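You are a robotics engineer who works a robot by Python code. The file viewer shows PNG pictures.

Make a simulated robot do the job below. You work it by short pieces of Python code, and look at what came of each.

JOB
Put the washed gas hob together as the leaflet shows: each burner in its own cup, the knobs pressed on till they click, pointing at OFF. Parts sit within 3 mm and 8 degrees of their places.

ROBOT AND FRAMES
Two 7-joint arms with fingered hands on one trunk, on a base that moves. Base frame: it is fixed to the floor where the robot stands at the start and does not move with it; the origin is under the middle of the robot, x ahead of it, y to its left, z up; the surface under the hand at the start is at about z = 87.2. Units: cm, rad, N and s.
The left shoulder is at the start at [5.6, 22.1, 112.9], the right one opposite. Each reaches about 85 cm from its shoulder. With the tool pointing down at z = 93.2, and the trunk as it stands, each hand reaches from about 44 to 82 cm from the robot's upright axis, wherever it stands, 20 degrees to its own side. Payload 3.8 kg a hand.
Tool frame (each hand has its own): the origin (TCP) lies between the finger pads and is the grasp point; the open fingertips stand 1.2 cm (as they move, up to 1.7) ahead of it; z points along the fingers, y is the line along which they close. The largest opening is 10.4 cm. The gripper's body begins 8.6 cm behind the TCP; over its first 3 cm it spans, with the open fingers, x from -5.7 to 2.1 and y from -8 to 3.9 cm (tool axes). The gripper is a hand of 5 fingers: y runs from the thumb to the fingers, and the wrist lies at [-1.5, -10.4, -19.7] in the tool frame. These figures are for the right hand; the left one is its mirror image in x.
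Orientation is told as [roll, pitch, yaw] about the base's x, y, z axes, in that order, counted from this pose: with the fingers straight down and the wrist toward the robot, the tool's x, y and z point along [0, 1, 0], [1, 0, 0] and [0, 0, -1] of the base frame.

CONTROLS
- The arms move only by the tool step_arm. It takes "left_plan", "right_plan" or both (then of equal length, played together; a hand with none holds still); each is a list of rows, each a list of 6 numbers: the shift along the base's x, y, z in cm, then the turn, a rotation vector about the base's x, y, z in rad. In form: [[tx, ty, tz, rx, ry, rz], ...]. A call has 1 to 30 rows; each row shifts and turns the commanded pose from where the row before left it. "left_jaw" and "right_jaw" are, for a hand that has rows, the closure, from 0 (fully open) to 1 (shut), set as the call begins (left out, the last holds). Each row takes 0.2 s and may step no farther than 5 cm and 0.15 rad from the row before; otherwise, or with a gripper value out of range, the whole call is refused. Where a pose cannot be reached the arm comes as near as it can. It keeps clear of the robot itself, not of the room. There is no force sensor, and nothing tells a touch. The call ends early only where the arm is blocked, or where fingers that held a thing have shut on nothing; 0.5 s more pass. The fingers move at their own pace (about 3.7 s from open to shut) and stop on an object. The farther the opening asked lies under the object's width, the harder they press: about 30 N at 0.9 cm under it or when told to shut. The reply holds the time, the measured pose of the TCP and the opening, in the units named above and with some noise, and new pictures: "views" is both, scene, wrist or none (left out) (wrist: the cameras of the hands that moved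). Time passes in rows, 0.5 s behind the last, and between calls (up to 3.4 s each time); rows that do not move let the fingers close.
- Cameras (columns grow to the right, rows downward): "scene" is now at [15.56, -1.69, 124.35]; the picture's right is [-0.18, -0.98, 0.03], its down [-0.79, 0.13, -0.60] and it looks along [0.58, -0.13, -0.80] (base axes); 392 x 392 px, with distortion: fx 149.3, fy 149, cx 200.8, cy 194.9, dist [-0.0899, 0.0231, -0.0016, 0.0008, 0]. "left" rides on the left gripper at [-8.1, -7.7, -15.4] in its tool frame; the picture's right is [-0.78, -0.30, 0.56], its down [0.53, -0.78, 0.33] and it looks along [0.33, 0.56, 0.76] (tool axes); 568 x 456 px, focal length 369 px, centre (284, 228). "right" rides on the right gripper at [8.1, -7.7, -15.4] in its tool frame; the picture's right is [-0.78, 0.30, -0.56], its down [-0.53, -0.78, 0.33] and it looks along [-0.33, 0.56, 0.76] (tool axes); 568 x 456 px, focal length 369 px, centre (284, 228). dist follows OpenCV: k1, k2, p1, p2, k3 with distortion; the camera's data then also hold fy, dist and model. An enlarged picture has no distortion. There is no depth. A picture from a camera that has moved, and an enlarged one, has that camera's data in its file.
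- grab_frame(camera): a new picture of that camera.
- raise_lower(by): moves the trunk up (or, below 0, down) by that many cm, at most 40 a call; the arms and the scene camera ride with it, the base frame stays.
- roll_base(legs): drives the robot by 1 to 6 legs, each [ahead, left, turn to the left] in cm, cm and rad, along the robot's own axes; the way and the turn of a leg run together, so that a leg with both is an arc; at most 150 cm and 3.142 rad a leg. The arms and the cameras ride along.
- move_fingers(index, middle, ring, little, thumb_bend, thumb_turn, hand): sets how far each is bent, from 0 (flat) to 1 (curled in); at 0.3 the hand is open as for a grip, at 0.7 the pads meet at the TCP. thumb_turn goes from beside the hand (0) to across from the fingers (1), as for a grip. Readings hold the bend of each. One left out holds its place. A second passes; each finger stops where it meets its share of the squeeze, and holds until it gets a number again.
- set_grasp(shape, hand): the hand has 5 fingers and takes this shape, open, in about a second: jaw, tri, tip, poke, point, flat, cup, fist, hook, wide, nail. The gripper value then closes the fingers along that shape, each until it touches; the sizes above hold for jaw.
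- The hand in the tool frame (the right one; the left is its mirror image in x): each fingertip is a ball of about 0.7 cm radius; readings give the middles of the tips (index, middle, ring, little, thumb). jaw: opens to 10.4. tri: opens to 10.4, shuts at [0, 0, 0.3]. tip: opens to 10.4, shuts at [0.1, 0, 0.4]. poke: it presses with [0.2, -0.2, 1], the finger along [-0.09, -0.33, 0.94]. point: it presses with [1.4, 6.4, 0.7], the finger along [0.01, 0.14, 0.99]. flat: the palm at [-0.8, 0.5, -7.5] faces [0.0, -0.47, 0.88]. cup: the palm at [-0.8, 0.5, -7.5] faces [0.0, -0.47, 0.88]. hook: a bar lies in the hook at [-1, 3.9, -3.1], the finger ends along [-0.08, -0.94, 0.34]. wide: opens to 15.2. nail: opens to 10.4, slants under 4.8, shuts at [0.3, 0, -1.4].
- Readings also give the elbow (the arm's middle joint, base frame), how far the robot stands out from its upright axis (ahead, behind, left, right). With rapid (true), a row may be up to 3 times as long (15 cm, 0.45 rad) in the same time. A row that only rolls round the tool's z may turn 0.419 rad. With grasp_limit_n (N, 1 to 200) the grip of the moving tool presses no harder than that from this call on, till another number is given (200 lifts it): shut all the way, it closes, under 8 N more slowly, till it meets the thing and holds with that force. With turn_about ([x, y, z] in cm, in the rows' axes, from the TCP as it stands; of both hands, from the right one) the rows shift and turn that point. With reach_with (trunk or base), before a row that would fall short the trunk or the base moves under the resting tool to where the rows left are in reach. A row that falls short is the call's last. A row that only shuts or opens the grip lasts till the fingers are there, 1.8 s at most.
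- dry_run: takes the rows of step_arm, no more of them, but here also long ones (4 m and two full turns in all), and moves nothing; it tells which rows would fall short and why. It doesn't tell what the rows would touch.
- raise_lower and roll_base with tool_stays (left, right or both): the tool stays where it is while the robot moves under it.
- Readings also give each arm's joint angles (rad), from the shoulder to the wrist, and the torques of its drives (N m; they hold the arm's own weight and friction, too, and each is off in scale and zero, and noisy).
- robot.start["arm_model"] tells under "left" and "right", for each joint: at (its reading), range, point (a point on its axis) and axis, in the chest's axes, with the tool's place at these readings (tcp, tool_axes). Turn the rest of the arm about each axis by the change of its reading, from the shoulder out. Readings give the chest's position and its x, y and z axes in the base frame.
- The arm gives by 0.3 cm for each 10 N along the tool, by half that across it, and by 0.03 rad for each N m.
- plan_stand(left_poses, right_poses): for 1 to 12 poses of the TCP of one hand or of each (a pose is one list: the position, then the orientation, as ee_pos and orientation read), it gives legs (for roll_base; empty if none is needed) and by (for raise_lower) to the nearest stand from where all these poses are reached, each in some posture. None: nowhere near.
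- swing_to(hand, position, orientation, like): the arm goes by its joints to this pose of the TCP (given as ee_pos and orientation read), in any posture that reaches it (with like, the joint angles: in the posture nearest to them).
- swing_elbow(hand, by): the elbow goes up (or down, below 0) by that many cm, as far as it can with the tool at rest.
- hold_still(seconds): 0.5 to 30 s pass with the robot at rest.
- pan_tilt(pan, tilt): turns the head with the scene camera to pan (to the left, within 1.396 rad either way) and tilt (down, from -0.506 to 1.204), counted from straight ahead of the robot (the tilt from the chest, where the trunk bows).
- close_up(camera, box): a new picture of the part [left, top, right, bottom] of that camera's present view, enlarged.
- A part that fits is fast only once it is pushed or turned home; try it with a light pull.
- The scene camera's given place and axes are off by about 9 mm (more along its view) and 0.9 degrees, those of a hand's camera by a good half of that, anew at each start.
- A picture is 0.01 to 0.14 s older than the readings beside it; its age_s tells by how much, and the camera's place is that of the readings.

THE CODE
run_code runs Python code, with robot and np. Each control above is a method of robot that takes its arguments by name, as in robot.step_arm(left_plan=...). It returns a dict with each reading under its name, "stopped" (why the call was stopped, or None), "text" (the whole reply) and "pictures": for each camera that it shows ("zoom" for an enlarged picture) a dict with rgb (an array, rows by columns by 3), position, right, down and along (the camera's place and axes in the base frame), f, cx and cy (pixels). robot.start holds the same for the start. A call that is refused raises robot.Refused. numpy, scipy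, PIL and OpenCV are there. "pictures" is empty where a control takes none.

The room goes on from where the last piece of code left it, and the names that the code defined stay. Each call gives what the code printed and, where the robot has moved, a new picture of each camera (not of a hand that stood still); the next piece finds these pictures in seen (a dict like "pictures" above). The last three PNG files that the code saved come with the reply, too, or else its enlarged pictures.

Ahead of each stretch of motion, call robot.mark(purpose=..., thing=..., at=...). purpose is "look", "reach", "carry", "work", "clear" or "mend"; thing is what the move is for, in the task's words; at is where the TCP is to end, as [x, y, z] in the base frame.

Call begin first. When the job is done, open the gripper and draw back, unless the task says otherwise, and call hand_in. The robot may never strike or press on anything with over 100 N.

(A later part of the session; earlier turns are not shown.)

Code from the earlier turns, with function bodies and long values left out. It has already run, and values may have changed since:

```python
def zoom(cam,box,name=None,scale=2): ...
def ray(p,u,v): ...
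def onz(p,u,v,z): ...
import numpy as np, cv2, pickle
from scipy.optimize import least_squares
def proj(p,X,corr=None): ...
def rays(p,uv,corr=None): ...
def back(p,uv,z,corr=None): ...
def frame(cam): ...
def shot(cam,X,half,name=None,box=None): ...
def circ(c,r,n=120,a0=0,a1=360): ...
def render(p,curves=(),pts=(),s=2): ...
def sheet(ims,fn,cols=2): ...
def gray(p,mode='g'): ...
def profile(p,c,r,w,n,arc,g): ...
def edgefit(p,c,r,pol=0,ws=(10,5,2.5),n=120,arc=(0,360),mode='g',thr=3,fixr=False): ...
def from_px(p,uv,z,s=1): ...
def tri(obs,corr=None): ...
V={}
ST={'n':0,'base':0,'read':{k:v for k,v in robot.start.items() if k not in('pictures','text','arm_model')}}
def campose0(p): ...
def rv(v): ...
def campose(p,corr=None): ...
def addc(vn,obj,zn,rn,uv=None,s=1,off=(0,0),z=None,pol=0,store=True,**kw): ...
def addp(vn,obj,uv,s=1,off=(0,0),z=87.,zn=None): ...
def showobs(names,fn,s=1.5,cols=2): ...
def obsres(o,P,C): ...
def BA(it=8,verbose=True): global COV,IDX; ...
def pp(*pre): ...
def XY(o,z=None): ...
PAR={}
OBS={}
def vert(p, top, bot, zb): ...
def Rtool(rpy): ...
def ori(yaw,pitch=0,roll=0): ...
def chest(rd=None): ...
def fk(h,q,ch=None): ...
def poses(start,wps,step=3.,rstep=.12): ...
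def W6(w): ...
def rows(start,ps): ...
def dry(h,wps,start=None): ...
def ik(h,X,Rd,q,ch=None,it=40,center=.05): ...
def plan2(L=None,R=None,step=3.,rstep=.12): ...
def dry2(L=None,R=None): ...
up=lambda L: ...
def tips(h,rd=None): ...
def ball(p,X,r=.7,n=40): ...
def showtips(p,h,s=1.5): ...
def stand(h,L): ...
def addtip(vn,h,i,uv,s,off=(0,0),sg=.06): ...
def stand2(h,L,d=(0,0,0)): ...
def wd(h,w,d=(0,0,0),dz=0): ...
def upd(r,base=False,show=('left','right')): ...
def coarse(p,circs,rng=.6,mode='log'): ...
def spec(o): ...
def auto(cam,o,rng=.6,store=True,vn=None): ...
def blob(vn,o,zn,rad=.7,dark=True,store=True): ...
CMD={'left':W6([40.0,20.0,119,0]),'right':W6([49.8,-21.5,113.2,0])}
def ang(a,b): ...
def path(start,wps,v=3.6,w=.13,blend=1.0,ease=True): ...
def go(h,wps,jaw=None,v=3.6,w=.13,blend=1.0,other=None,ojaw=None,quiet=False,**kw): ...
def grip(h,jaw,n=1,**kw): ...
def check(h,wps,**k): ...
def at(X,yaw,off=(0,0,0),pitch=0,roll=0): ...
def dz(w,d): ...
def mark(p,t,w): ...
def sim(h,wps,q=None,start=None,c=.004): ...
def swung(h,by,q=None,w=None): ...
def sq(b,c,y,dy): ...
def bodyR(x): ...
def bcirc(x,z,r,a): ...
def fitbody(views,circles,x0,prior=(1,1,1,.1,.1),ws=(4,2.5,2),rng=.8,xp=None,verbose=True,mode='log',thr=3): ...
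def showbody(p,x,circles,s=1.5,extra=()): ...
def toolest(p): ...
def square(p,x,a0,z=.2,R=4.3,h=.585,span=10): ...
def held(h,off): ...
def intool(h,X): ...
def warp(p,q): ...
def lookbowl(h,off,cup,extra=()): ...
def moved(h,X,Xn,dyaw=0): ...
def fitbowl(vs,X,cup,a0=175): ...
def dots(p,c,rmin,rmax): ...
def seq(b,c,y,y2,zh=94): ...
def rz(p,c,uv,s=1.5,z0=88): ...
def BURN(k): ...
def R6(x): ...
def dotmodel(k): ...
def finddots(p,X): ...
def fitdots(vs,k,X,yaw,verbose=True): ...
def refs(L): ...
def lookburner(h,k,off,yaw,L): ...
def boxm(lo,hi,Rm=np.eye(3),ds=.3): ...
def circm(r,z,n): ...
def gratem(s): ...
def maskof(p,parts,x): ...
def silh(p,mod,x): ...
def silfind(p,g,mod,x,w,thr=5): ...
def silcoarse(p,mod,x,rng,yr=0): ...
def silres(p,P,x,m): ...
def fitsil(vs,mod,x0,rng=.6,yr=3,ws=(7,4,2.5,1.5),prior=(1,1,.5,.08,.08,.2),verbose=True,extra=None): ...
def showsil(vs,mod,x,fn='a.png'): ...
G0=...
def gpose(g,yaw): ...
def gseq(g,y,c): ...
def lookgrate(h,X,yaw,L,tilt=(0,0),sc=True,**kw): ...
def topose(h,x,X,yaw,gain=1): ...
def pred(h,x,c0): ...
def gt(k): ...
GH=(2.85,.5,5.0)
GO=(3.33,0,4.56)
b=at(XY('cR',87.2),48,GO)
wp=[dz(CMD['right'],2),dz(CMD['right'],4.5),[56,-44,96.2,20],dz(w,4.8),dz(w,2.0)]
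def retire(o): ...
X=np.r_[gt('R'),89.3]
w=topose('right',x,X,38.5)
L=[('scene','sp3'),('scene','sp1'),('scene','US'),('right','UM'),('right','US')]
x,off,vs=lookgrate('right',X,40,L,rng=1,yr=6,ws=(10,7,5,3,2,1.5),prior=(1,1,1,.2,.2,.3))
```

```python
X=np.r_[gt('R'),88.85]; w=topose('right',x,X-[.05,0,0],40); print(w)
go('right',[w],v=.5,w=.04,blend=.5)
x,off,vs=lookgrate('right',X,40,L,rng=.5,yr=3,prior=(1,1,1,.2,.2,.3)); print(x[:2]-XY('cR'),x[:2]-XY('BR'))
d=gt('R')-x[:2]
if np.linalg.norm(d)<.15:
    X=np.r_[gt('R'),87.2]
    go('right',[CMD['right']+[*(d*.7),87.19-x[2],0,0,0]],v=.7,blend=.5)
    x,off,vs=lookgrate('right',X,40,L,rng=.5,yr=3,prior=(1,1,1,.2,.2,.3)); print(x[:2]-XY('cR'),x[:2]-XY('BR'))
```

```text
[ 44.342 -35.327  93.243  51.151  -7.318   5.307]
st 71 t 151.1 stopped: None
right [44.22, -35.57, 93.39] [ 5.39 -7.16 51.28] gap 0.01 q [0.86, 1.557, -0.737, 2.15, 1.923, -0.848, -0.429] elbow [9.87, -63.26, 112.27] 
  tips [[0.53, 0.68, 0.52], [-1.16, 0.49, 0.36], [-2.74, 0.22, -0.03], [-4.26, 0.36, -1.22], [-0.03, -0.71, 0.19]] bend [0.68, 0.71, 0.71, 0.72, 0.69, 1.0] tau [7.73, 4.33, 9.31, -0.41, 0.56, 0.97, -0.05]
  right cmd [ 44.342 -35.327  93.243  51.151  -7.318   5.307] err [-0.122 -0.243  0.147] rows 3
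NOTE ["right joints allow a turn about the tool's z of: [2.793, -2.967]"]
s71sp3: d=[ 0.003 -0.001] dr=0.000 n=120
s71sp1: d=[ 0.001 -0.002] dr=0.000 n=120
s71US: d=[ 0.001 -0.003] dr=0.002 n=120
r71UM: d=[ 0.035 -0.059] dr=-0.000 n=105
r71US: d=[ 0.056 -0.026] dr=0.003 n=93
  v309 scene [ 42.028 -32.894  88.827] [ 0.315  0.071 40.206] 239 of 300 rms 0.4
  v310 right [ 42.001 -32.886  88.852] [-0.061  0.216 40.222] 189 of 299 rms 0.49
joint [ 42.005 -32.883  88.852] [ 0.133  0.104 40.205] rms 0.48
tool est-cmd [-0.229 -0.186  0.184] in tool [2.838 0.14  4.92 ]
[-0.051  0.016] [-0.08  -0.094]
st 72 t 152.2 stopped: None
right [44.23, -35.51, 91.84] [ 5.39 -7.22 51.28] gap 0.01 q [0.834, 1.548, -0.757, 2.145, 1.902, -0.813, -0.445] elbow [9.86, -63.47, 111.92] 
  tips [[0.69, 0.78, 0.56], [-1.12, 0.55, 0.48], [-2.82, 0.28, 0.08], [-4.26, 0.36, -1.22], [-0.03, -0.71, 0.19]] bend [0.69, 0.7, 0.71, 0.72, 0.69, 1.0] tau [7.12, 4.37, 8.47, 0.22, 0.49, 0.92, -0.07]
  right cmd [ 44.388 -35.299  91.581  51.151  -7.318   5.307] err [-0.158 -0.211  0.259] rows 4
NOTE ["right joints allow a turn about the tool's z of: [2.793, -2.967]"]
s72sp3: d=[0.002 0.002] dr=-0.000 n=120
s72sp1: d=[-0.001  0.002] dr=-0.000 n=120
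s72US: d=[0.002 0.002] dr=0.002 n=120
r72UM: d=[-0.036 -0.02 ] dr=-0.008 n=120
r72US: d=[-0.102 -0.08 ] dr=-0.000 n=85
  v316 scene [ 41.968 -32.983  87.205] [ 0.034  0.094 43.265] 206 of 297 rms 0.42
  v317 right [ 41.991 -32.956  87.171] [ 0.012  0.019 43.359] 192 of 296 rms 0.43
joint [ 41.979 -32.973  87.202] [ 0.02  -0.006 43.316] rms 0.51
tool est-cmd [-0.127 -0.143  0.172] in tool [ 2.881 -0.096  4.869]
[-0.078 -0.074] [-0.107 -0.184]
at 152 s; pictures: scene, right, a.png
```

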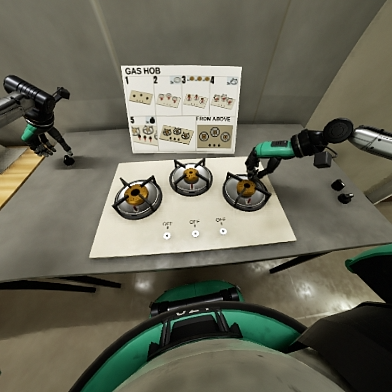

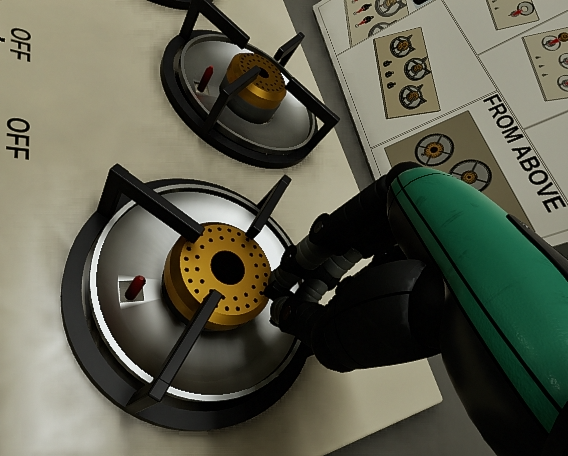

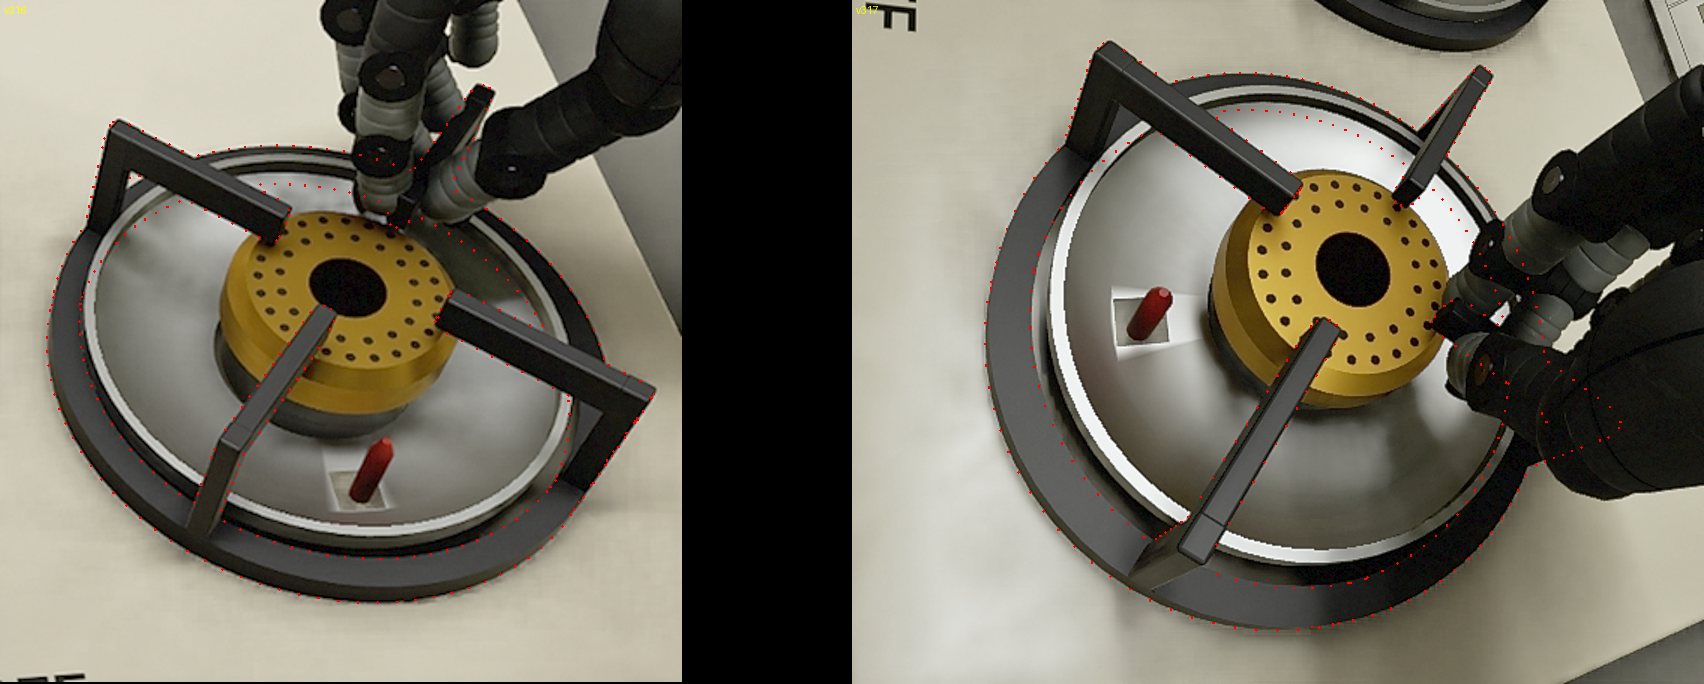

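```python
mark('clear','last pan support',dz(CMD['right'],4))
grip('right',1-2.8/10.4,1)
x,off,vs=lookgrate('right',X,43,L,rng=.5,yr=6,prior=(1,1,1,.2,.2,.3)); print(x[:2]-XY('cR'),x[:2]-XY('BR')); auto('scene','BR',store=False)
lib10=r'''
def knobm(s):
    r,h,H,a,b,e=s[:6]; C=[circm(r,z,72) for z in(0,h)]; parts=[np.r_[C[0][0],C[1][0]]]; P=[c[0] for c in C]; T=[c[1] for c in C]; VV=[]
    for th in np.linspace(0,np.pi/2,5):
        u,v=e*(1-np.cos(th)),e*(1-np.sin(th))
        for sg in(-1,1):
            t=np.linspace(-1,1,12); P.append(np.c_[t*(a-e),0*t+sg*(b-u),0*t+H-v]); T.append(np.tile([1.,0,0],(12,1))); VV.append(P[-1][[0,-1]])
            t=np.linspace(-1,1,5); P.append(np.c_[0*t+sg*(a-u),t*(b-e),0*t+H-v]); T.append(np.tile([0,1.,0],(5,1))); VV.append(P[-1][[0,-1]])
            for s2 in(-1,1):
                t=np.linspace(h,H-e,6); P.append(np.c_[0*t+sg*(a-u),0*t+s2*(b-v),t]); T.append(np.tile([0,0,1.],(6,1))); VV.append(P[-1][[0,-1]])
    return parts+[np.concatenate(VV)],np.concatenate(P),np.concatenate(T)
def markm(s):
    m0,m1,mb,mz=s[6:10]; t=np.linspace(m0+.1,m1-.1,12); u=np.linspace(-mb*.5,mb*.5,4)
    P=np.r_[np.c_[t,0*t+mb],np.c_[t,0*t-mb],np.c_[0*u+m0,u],np.c_[0*u+m1,u]]
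    return [np.array([[i,j,mz] for i in(m0,m1) for j in(-mb,mb)])],np.c_[P,0*P[:,0]+mz],np.r_[np.tile([1.,0,0],(24,1)),np.tile([0,1.,0],(8,1))]
def markfind(p,x,w=4): g=gray(p); return silfind(p,g.max()+20-g,markm(KS),x,w,thr=4)
'''
open('lib10.py','w').write(lib10); exec(lib10)
KS=np.array([1.8,1.4,2.8,1.6,.6,.12,.15,1.5,.17,2.82])
K0={'k1':np.r_[69.1,31.28,86.02,0,0,np.radians(197)],'k2':np.r_[39.2,-68.95,86.02,0,0,np.radians(174)],'k3':np.r_[33.8,-67.45,86.02,0,0,np.radians(-94)]}
for k in ('k2','k3'): shot('scene',K0[k][:3]+[0,0,1.4],3,'s73'+k)
L=[('l42k1','k1'),('l36k1','k1'),('l29k1','k1'),('l0k1','k1'),('s0k1','k1'),('s0k2','k2'),('s0k3','k3'),('s73k2','k2'),('s73k3','k3')]
xs=[K0[g] for n,g in L]
for it in range(3):
    mod=knobm(KS); Ms=[fitsil([V[n]],mod,xs[i],rng=.5 if it==0 else 0,prior=(1,1,.01,.001,.001,.2),verbose=False) for i,(n,g) in enumerate(L)]
    Mk=[markfind(V[n],Ms[i][0],6) for i,(n,g) in enumerate(L)]
    X6=lambda v,i:np.r_[v[10+3*i:12+3*i],86.02,0,0,v[12+3*i]]
    def f(v):
        P=knobm(v[:10])[1]; Q=markm(v[:10])[1]; return np.concatenate([np.r_[silres(V[n],P,X6(v,i),Ms[i][1][0]),silres(V[n],Q,X6(v,i),Mk[i])] for i,(n,g) in enumerate(L)])
    s=least_squares(f,np.r_[KS,np.concatenate([m[0][[0,1,5]] for m in Ms])],loss='soft_l1',f_scale=.5); KS=s.x[:10]; xs=[X6(s.x,i) for i in range(len(L))]; print(KS,f(s.x).std())
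print(np.array(xs)*[1,1,1,1,1,57.3]); KM=knobm(KS)
sheet([render(V[L[i][0]],pts=[silh(V[L[i][0]],KM,xs[i])[1],silh(V[L[i][0]],markm(KS),xs[i])[1]],s=1.5) for i in (0,1)],'b.png')
K0['k1'],K0['k2'],K0['k3']=xs[1],xs[7],xs[8]
```

```text
st 73 t 153.6 stopped: None
right [44.25, -35.51, 91.8] [ 5.39 -7.22 51.28] gap 2.78 q [0.833, 1.546, -0.757, 2.143, 1.901, -0.813, -0.445] elbow [9.86, -63.47, 111.92] 
  tips [[0.56, 2.11, 0.45], [-1.1, 2.1, 0.33], [-2.7, 2.09, -0.07], [-4.33, 2.21, -1.16], [0.0, -2.17, 0.31]] bend [0.59, 0.59, 0.59, 0.6, 0.59, 1.0] tau [7.02, 4.47, 8.13, 0.12, 0.34, 0.77, -0.17]
  err [-0.138 -0.211  0.219]
s73sp3: d=[0.004 0.003] dr=-0.000 n=120
s73sp1: d=[ 0.001 -0.   ] dr=0.001 n=120
s73US: d=[-0.005  0.003] dr=0.001 n=120
r73UM: d=[-0.035 -0.019] dr=-0.008 n=120
r73US: d=[-0.099 -0.08 ] dr=-0.001 n=85
  v323 scene [ 41.955 -32.98   87.211] [-0.012  0.097 43.29 ] 217 of 299 rms 0.42
  v324 right [ 41.979 -32.956  87.177] [-0.026  0.082 43.37 ] 203 of 296 rms 0.44
joint [ 41.967 -32.974  87.206] [-0.027  0.033 43.328] rms 0.5
tool est-cmd [-0.113 -0.144  0.128] in tool [ 2.905 -0.106  4.822]
[-0.09  -0.075] [-0.12  -0.184]
s73BR: d=[-0.01  -0.015] dr=0.008 n=100
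[1.792 1.358 2.785 1.62  0.624 0.109 0.188 1.493 0.171 2.841] 0.5345102454393114
[1.792 1.324 2.774 1.622 0.626 0.096 0.191 1.492 0.171 2.842] 0.5022220068397054
[1.793 1.315 2.768 1.619 0.624 0.084 0.19  1.491 0.171 2.841] 0.49175109591732635
[[ 69.047  31.158  86.02    0.      0.    197.439]
 [ 69.04   31.191  86.02    0.      0.    197.543]
 [ 69.26   31.162  86.02    0.      0.    197.741]
 [ 69.125  31.205  86.02    0.      0.    198.075]
 [ 69.106  31.195  86.02    0.      0.    197.677]
 [ 39.071 -68.929  86.02    0.      0.    173.772]
 [ 33.629 -67.355  86.02    0.      0.    -93.004]
 [ 39.076 -68.902  86.02    0.      0.    173.66 ]
 [ 33.652 -67.332  86.02    0.      0.    -93.042]]
at 154 s; pictures: scene, right, a.png, b.png
```

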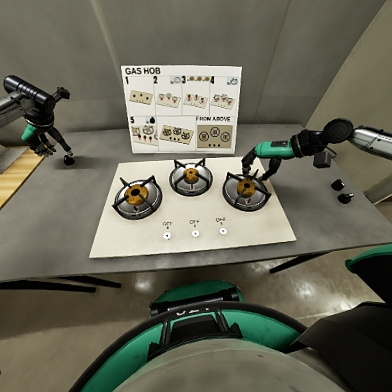

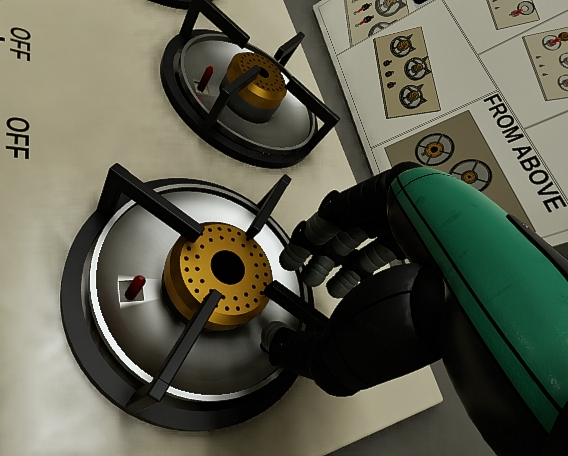

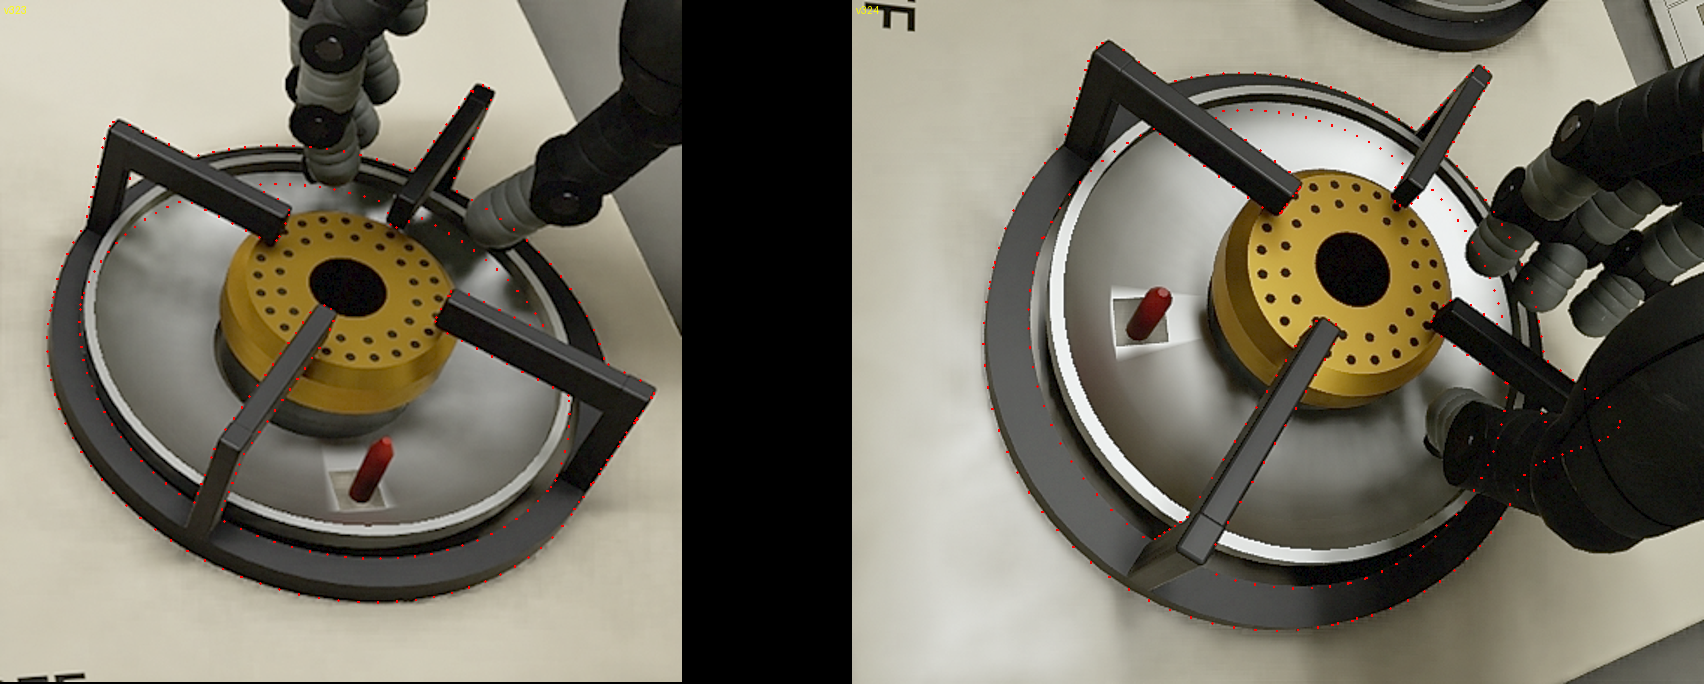

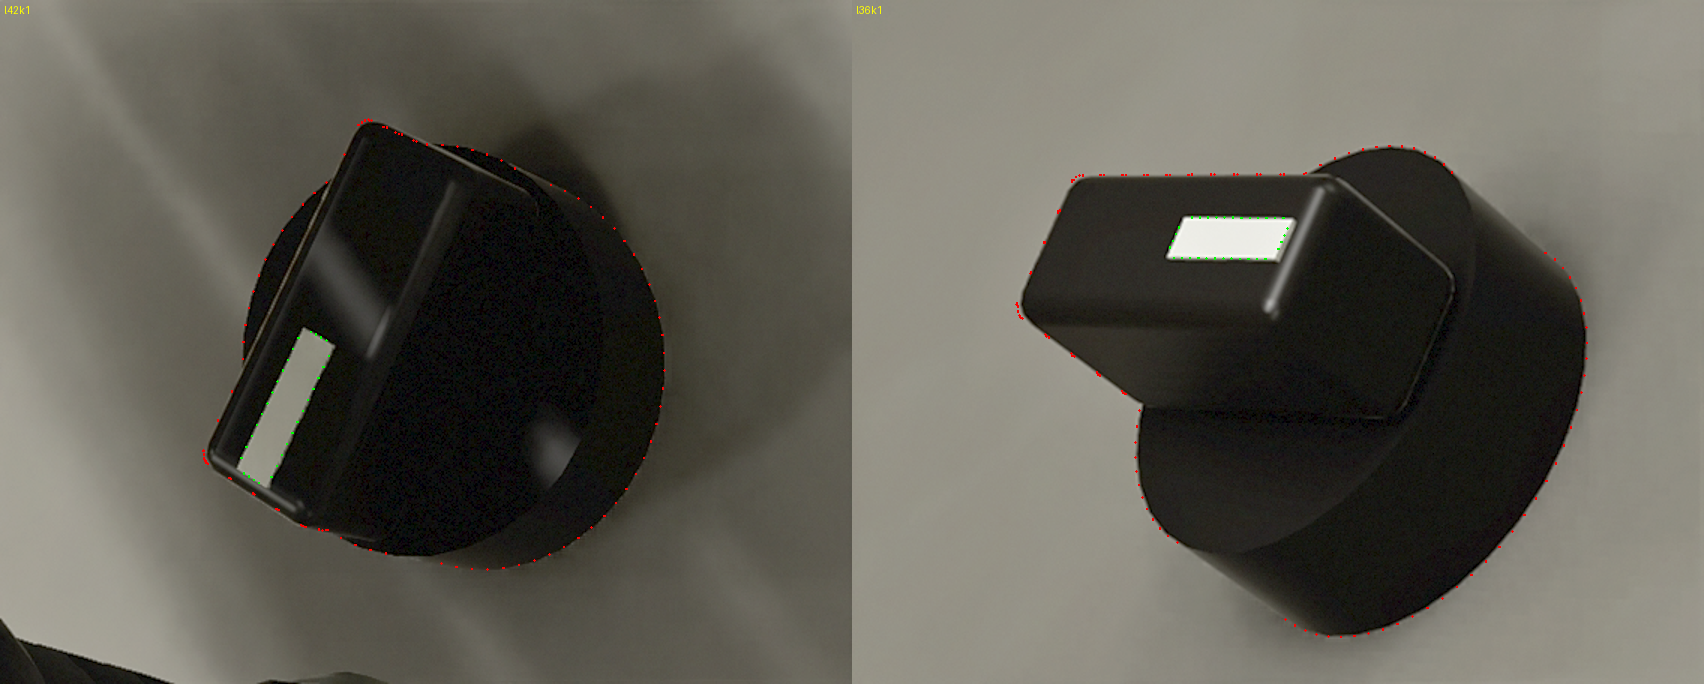

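```python
retire('BR')
def kseq(k,y,s,dy): a=at(K0[k][:3],y,(-.2,0,1.23)); b=at(XY(s,87.6),y+dy,(-.2,0,1.23)); return [dz(a,8),a,dz(a,8),dz(b,7),b,dz(b,7)]
for y2 in (-90,-75,-60):
  for y3 in (20,35,50):
    S=[dz(CMD['right'],5)]+kseq('k2',y2,'sp2',181.2)+kseq('k3',y3,'sp3',88)
    print(y2,y3,dry2(None,S)[:200])
S=kseq('k2',-65,'sp2',181.2)+kseq('k3',35,'sp3',88); sim('right',[S[1],S[4],S[7],S[10]])
def fitknob(vs,x0,rng=.5,yr=6,prior=(1,1,1,.15,.15,.3),verbose=True):
    x0=np.array(x0,float); A=[]; MM=markm(KS)
    for p in vs:
        g=gray(p); y=silcoarse(p,KM,x0,rng,yr) if rng else x0.copy(); sc=p['f']/np.linalg.norm(campose(p)[0]-x0[:3])
        for w in (.16,.1,.06,.035,.025):
            w=max(1.5,w*sc); m=silfind(p,g,KM,y,w,thr=8); mk=markfind(p,y,w)
            fr=lambda y,p=p,m=m,mk=mk:np.r_[silres(p,KM[1],y,m),1.5*silres(p,MM[1],y,mk)]
            y=least_squares(lambda y:np.r_[fr(y),(y-x0)/prior],y,loss='cauchy',f_scale=max(.6,w/4)).x
        A.append(fr)
        if verbose: print(' ',p['name'],p['cam'],y[:3],np.degrees(y[3:]),len(m[0]),len(mk[0]),'rms',fr(y).std().round(2))
    f=lambda y:np.concatenate([a(y) for a in A]); x=least_squares(lambda y:np.r_[f(y),(y-x0)/prior],y,loss='soft_l1',f_scale=.6).x
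    if len(vs)>1: print('knob',x[:3],np.degrees(x[3:]),'rms',f(x).std().round(2))
    for p in vs: p['gamma']=.6
    sheet([render(p,pts=[silh(p,KM,x)[1],silh(p,MM,x)[1]],s=1.5*(1.16 if p['cam']=='scene' else 1)) for p in vs],'a.png')
    return x
def lookknob(h,X,yaw,L,sc=True,tilt=(0,0),ticks=(),**kw):
    vs=([shot('scene',X+[0,0,1.2],3.2)] if sc else [])+[shot(h,X+[0,0,1.2],3.2)]
    for c,t in ticks: blob(shot(c,XY(t,87.2),2)['name'],t,'hob.z')
    refs(L)
    x=fitknob(vs,np.r_[X,tilt,np.radians(yaw)],**kw); t,R=toolest(vs[-1]); print('tool est-cmd',t-CMD[h][:3],'in tool',R.T@(x[:3]-t)); return x,R.T@(x[:3]-t),vs
x,off,vs=lookknob('left',K0['k1'][:3],197.6,[],sc=False)
```

```text
-90 20 right hand would fall short: row 5, 6, 7, 8, 9 (row 5: joint 4 at its end (1 is at the shoulder); short by 10.9 cm and 0.628 rad; another posture of the arm reaches the last pose; with reach_with the 
-90 35 right hand would fall short: row 5, 6, 7, 8, 9 (row 5: joint 4 at its end (1 is at the shoulder); short by 10.9 cm and 0.628 rad; another posture of the arm reaches the last pose; with reach_with the 
-90 50 right hand would fall short: row 5, 6, 7, 8, 9 (row 5: joint 4 at its end (1 is at the shoulder); short by 10.9 cm and 0.628 rad; another posture of the arm reaches the last pose; with reach_with the 
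-75 20 right hand would fall short: row 5, 6, 7, 8, 9 (row 5: joint 4 at its end (1 is at the shoulder); short by 9.2 cm and 0.524 rad; another posture of the arm reaches the last pose; with reach_with the r
-75 35 right hand would fall short: row 5, 6, 7, 8, 9 (row 5: joint 4 at its end (1 is at the shoulder); short by 9.2 cm and 0.524 rad; another posture of the arm reaches the last pose; with reach_with the r
-75 50 right hand would fall short: row 5, 6, 7, 8, 9 (row 5: joint 4 at its end (1 is at the shoulder); short by 9.2 cm and 0.524 rad; another posture of the arm reaches the last pose; with reach_with the r
-60 20 right hand would fall short: row 6 (row 6: joint 4 at its end (1 is at the shoulder); short by 27.6 cm and 1.571 rad; another posture of the arm reaches the last pose; with reach_with the robot looks 
-60 35 right hand would fall short: row 6 (row 6: joint 4 at its end (1 is at the shoulder); short by 27.6 cm and 1.571 rad; another posture of the arm reaches the last pose; with reach_with the robot looks 
-60 50 right hand would fall short: row 6 (row 6: joint 4 at its end (1 is at the shoulder); short by 27.6 cm and 1.571 rad; another posture of the arm reaches the last pose; with reach_with the robot looks 
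[ 39.3 -68.8  87.2 -65. ] q [ 0.85  1.91 -1.03  2.04  0.96 -1.1   1.63] err 0.0 elbow [  3. -63. 119.] clear 27.4
[ 30.5 -14.9  88.8 116.2] q [ 0.85  0.68 -0.83  2.26  1.54 -1.55 -0.71] err 1.64 elbow [ 23. -51.  95.] clear 8.2
[ 33.5 -67.2  87.2  35. ] q [ 0.93  2.06 -1.29  1.72  2.62 -0.83 -1.42] err 0.0 elbow [ -1. -61. 122.] clear 8.9
[ 29.8 -22.4  88.8 123. ] q [ 1.09  1.07 -1.05  2.31  1.86 -1.38 -1.02] err 0.0 elbow [ 20. -59. 104.] clear 17.1
  v333 left [69.043 31.177 85.996] [ -0.034   0.045 197.565] 92 32 rms 0.53
tool est-cmd [-0.093  0.058  0.009] in tool [ 0.142 -0.128  5.513]
at 154 s; pictures: scene, a.png
```

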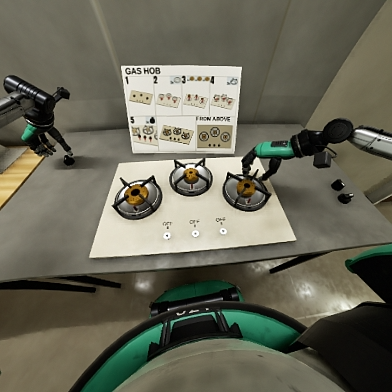

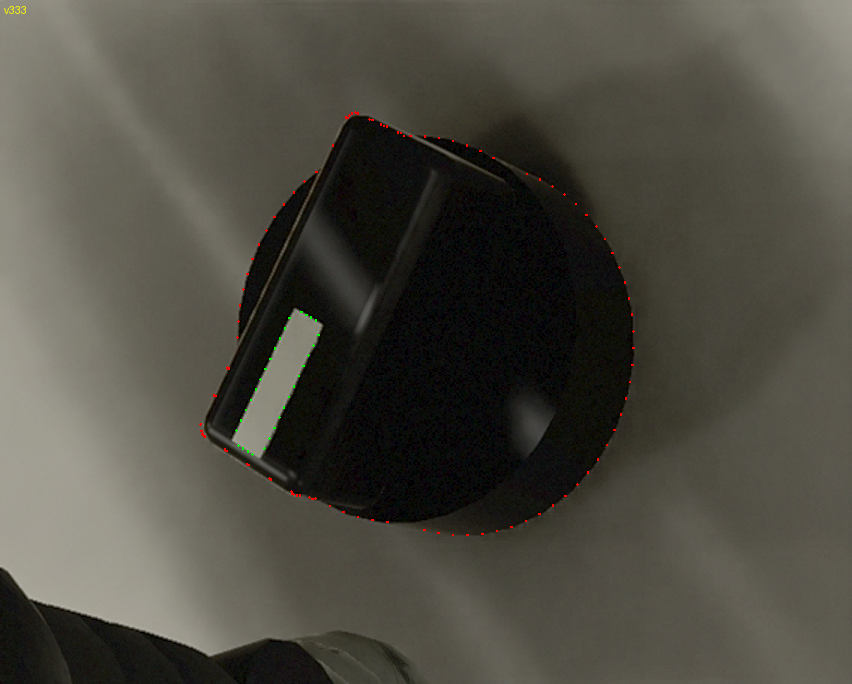

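```python
def kseq(k,y,s,dy,via): a=at(K0[k][:3],y,(-.2,0,1.23)); b=at(XY(s,87.6),y+dy,(-.2,0,1.23)); return [dz(a,8),a,dz(a,7),via,dz(b,7),b,dz(b,7)]
for y2 in (-75,-60):
  for y3 in (25,40):
    S=[dz(CMD['right'],5),[45,-52,96,0]]+kseq('k2',y2,'sp2',181.2,[41,-45,96,65])+[[38,-42,96,90]]+kseq('k3',y3,'sp3',88,[37,-45,96,90])
    print(y2,y3,dry2(None,S)[:200])
sim('right',S); print(robot.dry_run(right_plan=rows(CMD['right'],[S[1]]))['text'])
```

```text
-75 25 every row is in reach
-75 40 every row is in reach
-60 25 every row is in reach
-60 40 every row is in reach
[ 44.4 -35.3  96.6  51.2] q [ 0.91  1.54 -0.68  2.15  1.93 -0.93 -0.37] err 0.0 elbow [ 10. -63. 112.] clear 26.2
[ 45 -52  96   0] q [ 0.82  1.93 -0.71  2.18  1.49 -0.8   0.5 ] err 0.0 elbow [  3. -62. 121.] clear 27.7
[ 39.2 -68.8  95.2 -60. ] q [ 0.79  2.08 -0.83  2.06  1.2  -1.08  1.42] err 0.0 elbow [  1. -61. 124.] clear 37.8
[ 39.2 -68.8  87.2 -60. ] q [ 0.72  1.97 -0.96  2.04  0.99 -0.98  1.59] err 0.0 elbow [  3. -62. 121.] clear 37.7
[ 39.2 -68.8  94.2 -60. ] q [ 0.78  2.06 -0.85  2.06  1.18 -1.06  1.44] err 0.0 elbow [  1. -61. 124.] clear 38.5
[ 41 -45  96  65] q [ 1.23  1.7  -1.02  2.03  2.14 -1.15 -0.89] err 0.0 elbow [  6. -63. 115.] clear 30.4
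[ 30.5 -14.9  95.8 121.2] q [ 1.37  0.8  -1.12  2.23  1.91 -1.38 -0.72] err 0.0 elbow [ 28. -53. 106.] clear 18.9
[ 30.5 -14.9  88.8 121.2] q [ 1.25  0.82 -1.22  2.23  1.76 -1.29 -0.82] err 0.0 elbow [ 26. -54. 104.] clear 16.3
[ 30.5 -14.9  95.8 121.2] q [ 1.37  0.8  -1.12  2.23  1.91 -1.38 -0.72] err 0.0 elbow [ 28. -53. 106.] clear 17.0
[ 38 -42  96  90] q [ 1.21  1.61 -0.97  2.03  2.21 -1.37 -1.18] err 0.0 elbow [  9. -63. 114.] clear 19.2
[ 33.5 -67.2  95.2  40. ] q [ 1.25  2.07 -1.26  1.7   2.38 -1.15 -1.22] err 0.0 elbow [ -3. -61. 119.] clear 29.6
[ 33.5 -67.2  87.2  40. ] q [ 1.28  2.   -1.48  1.68  2.39 -0.99 -1.34] err 0.0 elbow [ -2. -62. 117.] clear 36.5
[ 33.5 -67.2  94.2  40. ] q [ 1.32  2.05 -1.31  1.7   2.35 -1.15 -1.21] err 0.0 elbow [ -3. -61. 118.] clear 37.0
[ 37 -45  96  90] q [ 1.39  1.68 -1.16  2.01  2.24 -1.41 -1.27] err 0.0 elbow [  7. -64. 114.] clear 29.4
[ 29.8 -22.4  95.8 128. ] q [ 1.44  1.07 -1.17  2.29  2.11 -1.43 -1.03] err 0.0 elbow [ 23. -58. 109.] clear 22.0
[ 29.8 -22.4  88.8 128. ] q [ 1.32  1.08 -1.28  2.28  1.95 -1.33 -1.12] err 0.0 elbow [ 22. -59. 107.] clear 19.8
[ 29.8 -22.4  95.8 128. ] q [ 1.44  1.07 -1.17  2.29  2.11 -1.43 -1.03] err 0.0 elbow [ 23. -58. 109.] clear 20.3
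every row is in reach
right fingertips at the last pose, as now bent (base frame): [[47.0, -51.6, 95.7], [47.0, -53.3, 95.7], [47.0, -55.0, 96.1], [47.3, -56.5, 97.3], [42.7, -52.2, 95.8]]
at 154 s; pictures: scene
```

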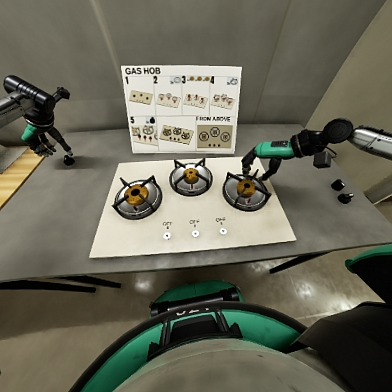

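```python
wr=at(K0['k2'][:3],-65,(-.2,0,1.23))
wl=CMD['left']+np.r_[Rtool(ori(70))@(off-np.array([.25,0,1.25])),0,0,0]; print(wl)
mark('reach','left knob (right hand goes on to its knob)',wl)
P=path(CMD['right'],[dz(CMD['right'],2),dz(CMD['right'],4.6),[45,-52,96,0],dz(wr,7.5),dz(wr,4.2)],v=[1.4,2.5,3.6,3.6,1.8])
Q=path(CMD['left'],[wl],v=.8); Q=[CMD['left']]*(len(P)-len(Q))+Q
r=robot.step_arm(right_plan=rows(CMD['right'],P),left_plan=rows(CMD['left'],Q),right_jaw=1-5.4/10.4,left_jaw=1-5.4/15.2)
CMD['right'],CMD['left']=P[-1],Q[-1]; upd(r); ST['read']['cmd']={k:c.copy() for k,c in CMD.items()}
x,off,vs=lookknob('left',K0['k1'][:3],197.6,[('scene','sp1'),('scene','UL')]); print(tips('left'))
```

```text
[69.366 31.054 87.237 70.     0.     0.   ]
st 74 t 158.4 stopped: None
left [69.42, 31.05, 87.26] [-0.11  0.06 70.13] gap 5.35 q [1.571, 0.639, -1.422, 0.838, 0.799, -1.435, 1.478] elbow [31.45, 25.16, 109.22] 
  tips [[-0.66, 3.4, 0.37], [1.11, 3.35, 0.38], [2.81, 3.39, 0.07], [4.16, 3.8, -1.19], [0.01, -3.42, 0.21]] bend [0.5, 0.49, 0.49, 0.49, 0.49, 1.0] tau [19.17, 1.13, 4.76, 0.01, -1.02, -0.03, 0.11]
right [39.22, -69.03, 91.5] [ -0.06   0.17 -65.03] gap 5.13 q [0.771, 2.0, -0.887, 2.049, 1.096, -1.112, 1.562] elbow [2.52, -61.59, 122.2] 
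  tips [[0.58, 3.36, 0.38], [-1.17, 3.37, 0.4], [-2.78, 3.36, 0.07], [-4.36, 3.57, -1.19], [-0.01, -3.37, 0.32]] bend [0.49, 0.49, 0.49, 0.49, 0.52, 1.0] tau [4.05, 7.3, 7.46, -2.84, -1.19, 0.2, -0.14]
s74sp1: d=[0.006 0.005] dr=0.001 n=120
s74UL: d=[-0.008 -0.005] dr=0.005 n=112
  v334 scene [69.21  31.291 85.97 ] [ -0.201  -0.518 197.703] 103 32 rms 0.49
  v335 left [68.93  31.025 85.965] [  0.083   0.    197.384] 97 32 rms 0.53
knob [68.98  30.929 86.122] [ -1.434  -0.363 201.726] rms 4.8
tool est-cmd [-0.149 -0.167  0.013] in tool [ 0.241 -0.039  1.128]
[[71.197 34.023 86.888]
 [69.515 34.577 86.874]
 [67.93  35.193 87.181]
 [66.797 36.04  88.438]
 [68.249 27.837 87.053]]
at 158 s; pictures: scene, right, left, a.png
```

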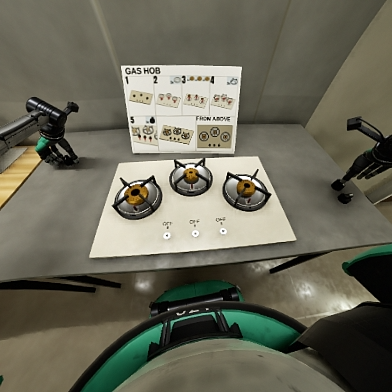

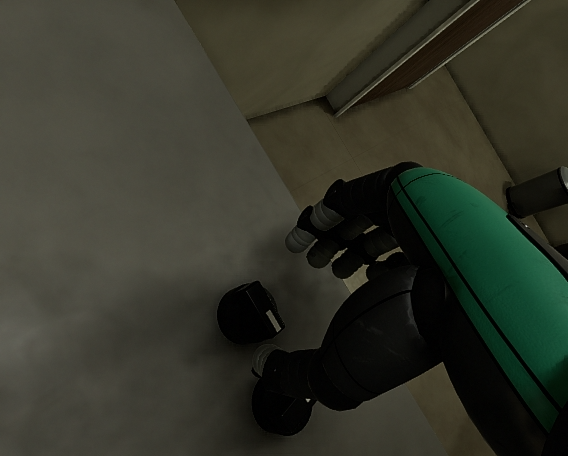

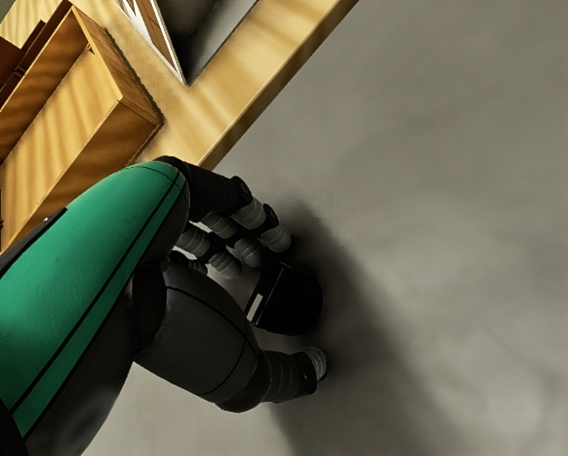

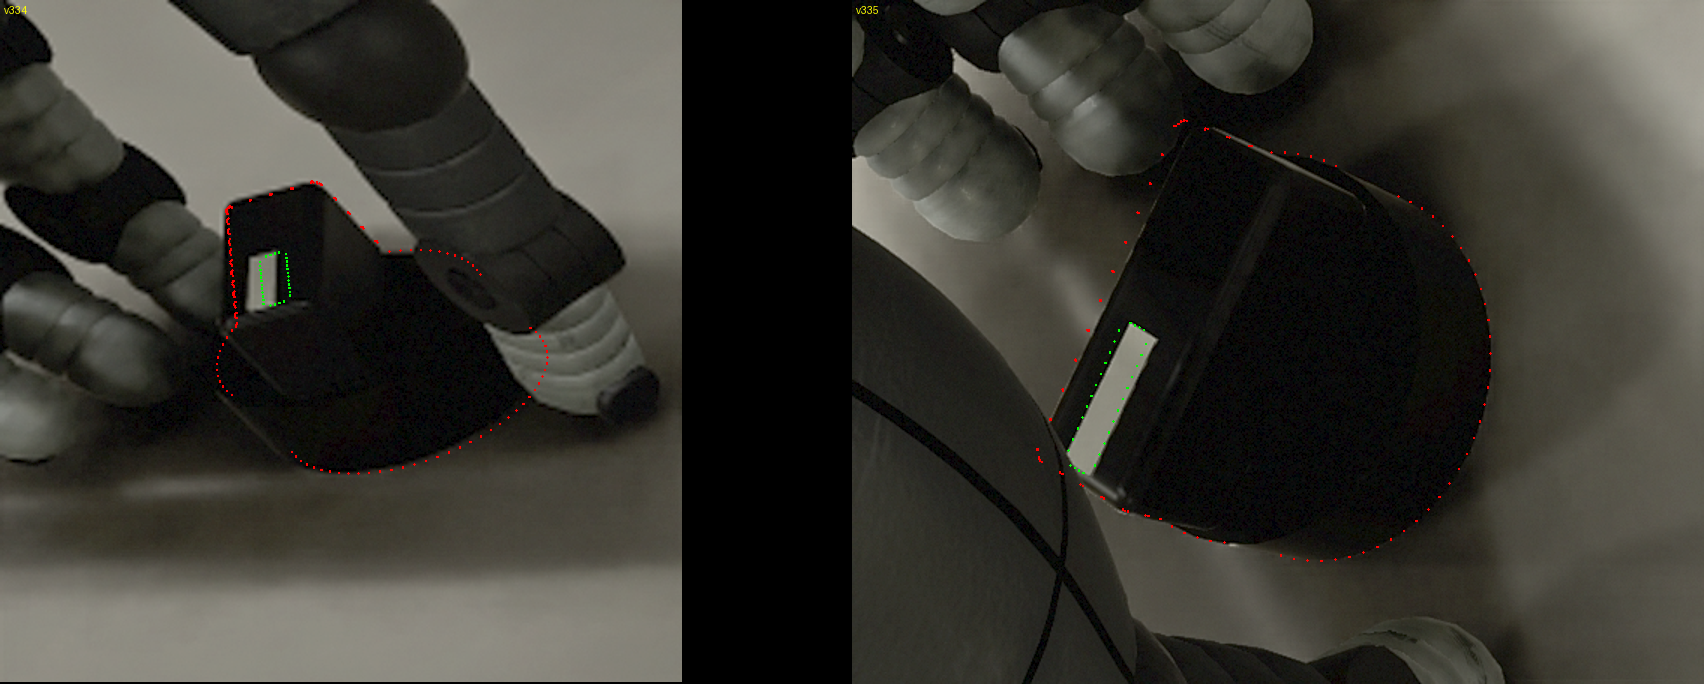

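```python
grip('left',1-2.0/15.2,1,grasp_limit_n=24)
assert 2.4<ST['read']['left_finger_gap']<3.8
mark('carry','left knob to the left spindle',at(XY('sp1',87.6),-132.6,(.25,0,1.25)))
go('left',[dz(CMD['left'],1),CMD['left']+[-1.5,-1.5,6,-5,0,0]],v=[.8,2.2])
x,off,vs=lookknob('left',held('left',(.27,0,1.27)),192.6,[],sc=False,yr=9)
```

```text
st 75 t 159.7 stopped: None
left [69.42, 31.07, 87.27] [-0.11  0.06 70.13] gap 2.5 q [1.571, 0.639, -1.424, 0.838, 0.799, -1.436, 1.478] elbow [31.51, 25.27, 109.3] 
  tips [[-0.63, 2.11, 0.46], [1.07, 2.16, 0.42], [2.75, 1.35, 0.03], [4.33, 1.73, -1.2], [-0.02, -2.08, 0.33]] bend [0.59, 0.59, 0.64, 0.64, 0.59, 1.0] tau [19.27, 0.55, 4.76, -0.2, -0.94, -0.11, 0.06]
  err [0.054 0.016 0.033]
st 76 t 161.3 stopped: None
left [67.61, 29.55, 93.28] [ 0.34 -0.17 65.09] gap 2.52 q [1.653, 0.756, -1.426, 1.077, 0.833, -1.543, 1.438] elbow [29.93, 27.82, 111.56] 
  tips [[-0.73, 1.96, 0.47], [1.07, 2.16, 0.42], [2.75, 1.35, 0.03], [4.36, 1.57, -1.2], [0.01, -2.35, 0.34]] bend [0.59, 0.59, 0.65, 0.65, 0.58, 1.0] tau [18.66, -0.03, 5.85, -0.42, -0.89, -0.11, 0.0]
  left cmd [67.866 29.554 93.237 65.     0.     0.   ] err [-0.256 -0.004  0.043] rows 6
NOTE ["left joints allow a turn about the tool's z of: [1.92, -0.524]"]
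  v338 left [67.33  29.68  91.742] [ -0.264   0.338 192.878] 80 26 rms 0.47
tool est-cmd [-0.18  -0.043 -0.173] in tool [ 0.386 -0.     1.323]
at 161 s; pictures: scene, left, a.png
```

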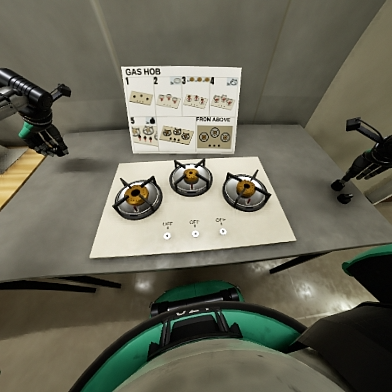

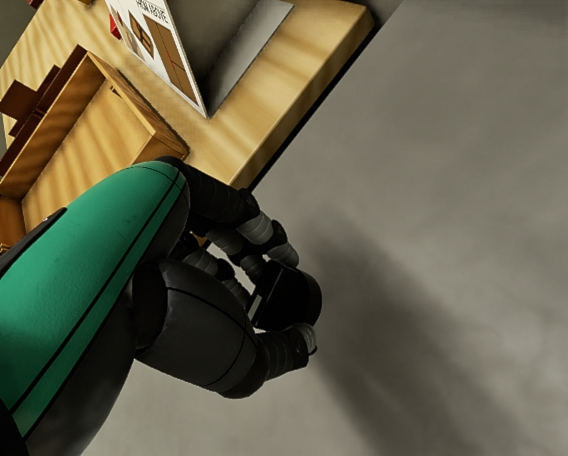

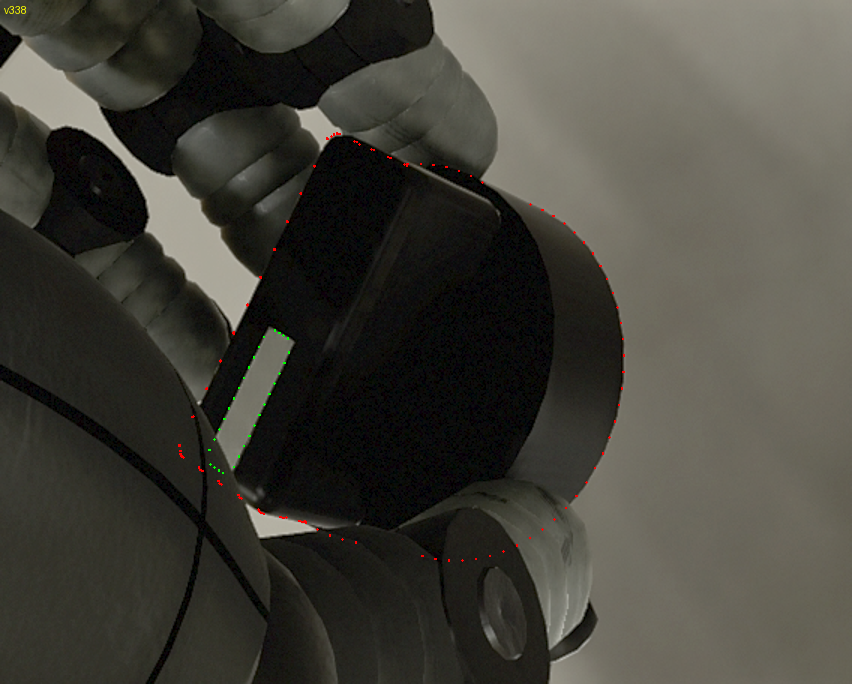

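```python
X=XY('sp1',89.15); w=at(X,-132.9,off); pp('sp','col','t')
wp=[[46,18,95.6,-45],dz(w,4.3)+[.5,3,0,8,0,0],dz(w,2),w]
sim('left',wp)
if check('left',wp+[dz(w,-2)]): go('left',wp,v=[3.6,3.6,2,1.2],w=.145)
x,off,vs=lookknob('left',X,-5,[('scene','sp3'),('scene','sp2'),('scene','UM'),('left','sp2'),('left','sp3')])
print(x[:2]-XY('sp1'))
```

```text
col.r=0.904(0.00); col.z=87.631(0.03); sp1.x=31.295(0.03); sp1.y=-7.326(0.03); sp2.x=30.631(0.03); sp2.y=-14.795(0.03); sp3.x=29.954(0.03); sp3.y=-22.271(0.03); spin.z=88.766(0.04); t1.x=33.782(0.03); t1.y=-7.554(0.03); t2.x=33.114(0.03); t2.y=-15.020(0.03); t3.x=32.441(0.03); t3.y=-22.493(0.03); tipleft0_0.x=44.787(0.04); tipleft0_0.y=31.369(0.03); tipleft0_0.z=118.753(0.05); tipleft1_0.x=44.899(0.04); tipleft1_0.y=33.129(0.04); tipleft1_0.z=118.597(0.05); tipleft2_0.x=44.991(0.04); tipleft2_0.y=34.771(0.04); tipleft2_0.z=118.994(0.05); tipleft4_0.x=33.093(0.04); tipleft4_0.y=32.029(0.05); tipleft4_0.z=118.827(0.09); tipright0_0.x=54.646(0.04); tipright0_0.y=-8.935(0.03); tipright0_0.z=112.890(0.03); tipright1_0.x=54.705(0.04); tipright1_0.y=-10.651(0.03); tipright1_0.z=112.785(0.03); tipright2_0.x=54.752(0.04); tipright2_0.y=-12.276(0.04); tipright2_0.z=113.213(0.04); tipright4_0.x=42.964(0.03); tipright4_0.y=-9.581(0.05); tipright4_0.z=113.007(0.09)
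[ 46.   18.   95.6 -45. ] q [ 1.55  1.57 -1.32  2.06  1.81 -1.02 -0.35] err 0.0 elbow [  9.  39. 113.] clear 24.2
[  31.5   -4.1   94.8 -124.9] q [ 1.53  1.   -1.31  2.22  2.07 -1.34 -0.99] err 0.0 elbow [ 25.  33. 110.] clear 22.9
[  31.    -7.1   92.5 -132.9] q [ 1.5   0.85 -1.35  2.17  2.02 -1.35 -1.05] err 0.0 elbow [ 27.  30. 109.] clear 21.4
[  31.    -7.1   90.5 -132.9] q [ 1.47  0.85 -1.38  2.16  1.98 -1.33 -1.08] err 0.0 elbow [ 27.  30. 108.] clear 20.6
every row is in reach
st 77 t 167.4 stopped: None
left [30.74, -7.2, 90.64] [  -0.11   -0.23 -132.64] gap 2.59 q [1.538, 0.864, -1.449, 2.178, 2.016, -1.288, -1.082] elbow [27.57, 30.24, 109.09] 
  tips [[-0.73, 1.96, 0.47], [1.07, 2.16, 0.42], [2.75, 1.35, 0.03], [4.36, 1.57, -1.2], [0.01, -2.35, 0.34]] bend [0.6, 0.6, 0.65, 0.65, 0.59, 1.0] tau [12.11, 0.42, 6.52, -0.04, 0.5, 0.28, 0.03]
  left cmd [  31.012   -7.064   90.473 -132.9      0.       0.   ] err [-0.272 -0.136  0.167] rows 29
NOTE ["left joints allow a turn about the tool's z of: [2.618, -0.873]"]
s77sp3: d=[ 0.004 -0.006] dr=-0.000 n=120
s77sp2: d=[-0.004 -0.013] dr=0.001 n=120
s77UM: d=[-0.    -0.006] dr=0.000 n=112
l77sp2: d=[0.284 0.364] dr=-0.021 n=15 BAD
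l77sp3: d=[-0.585  0.037] dr=0.089 n=15 BAD
  v339 scene [31.095 -7.229 89.219] [ 3.419 -3.862 -3.975] 32 3 rms 0.58
  v340 left [30.976 -7.487 89.168] [-0.237 -0.097 -4.562] 73 24 rms 0.58
knob [31.003 -7.329 89.352] [-0.116 -1.093 -3.805] rms 1.81
tool est-cmd [-0.318 -0.166  0.003] in tool [ 0.298 -0.14   1.122]
[-0.293 -0.004]
at 167 s; pictures: scene, left, a.png
```

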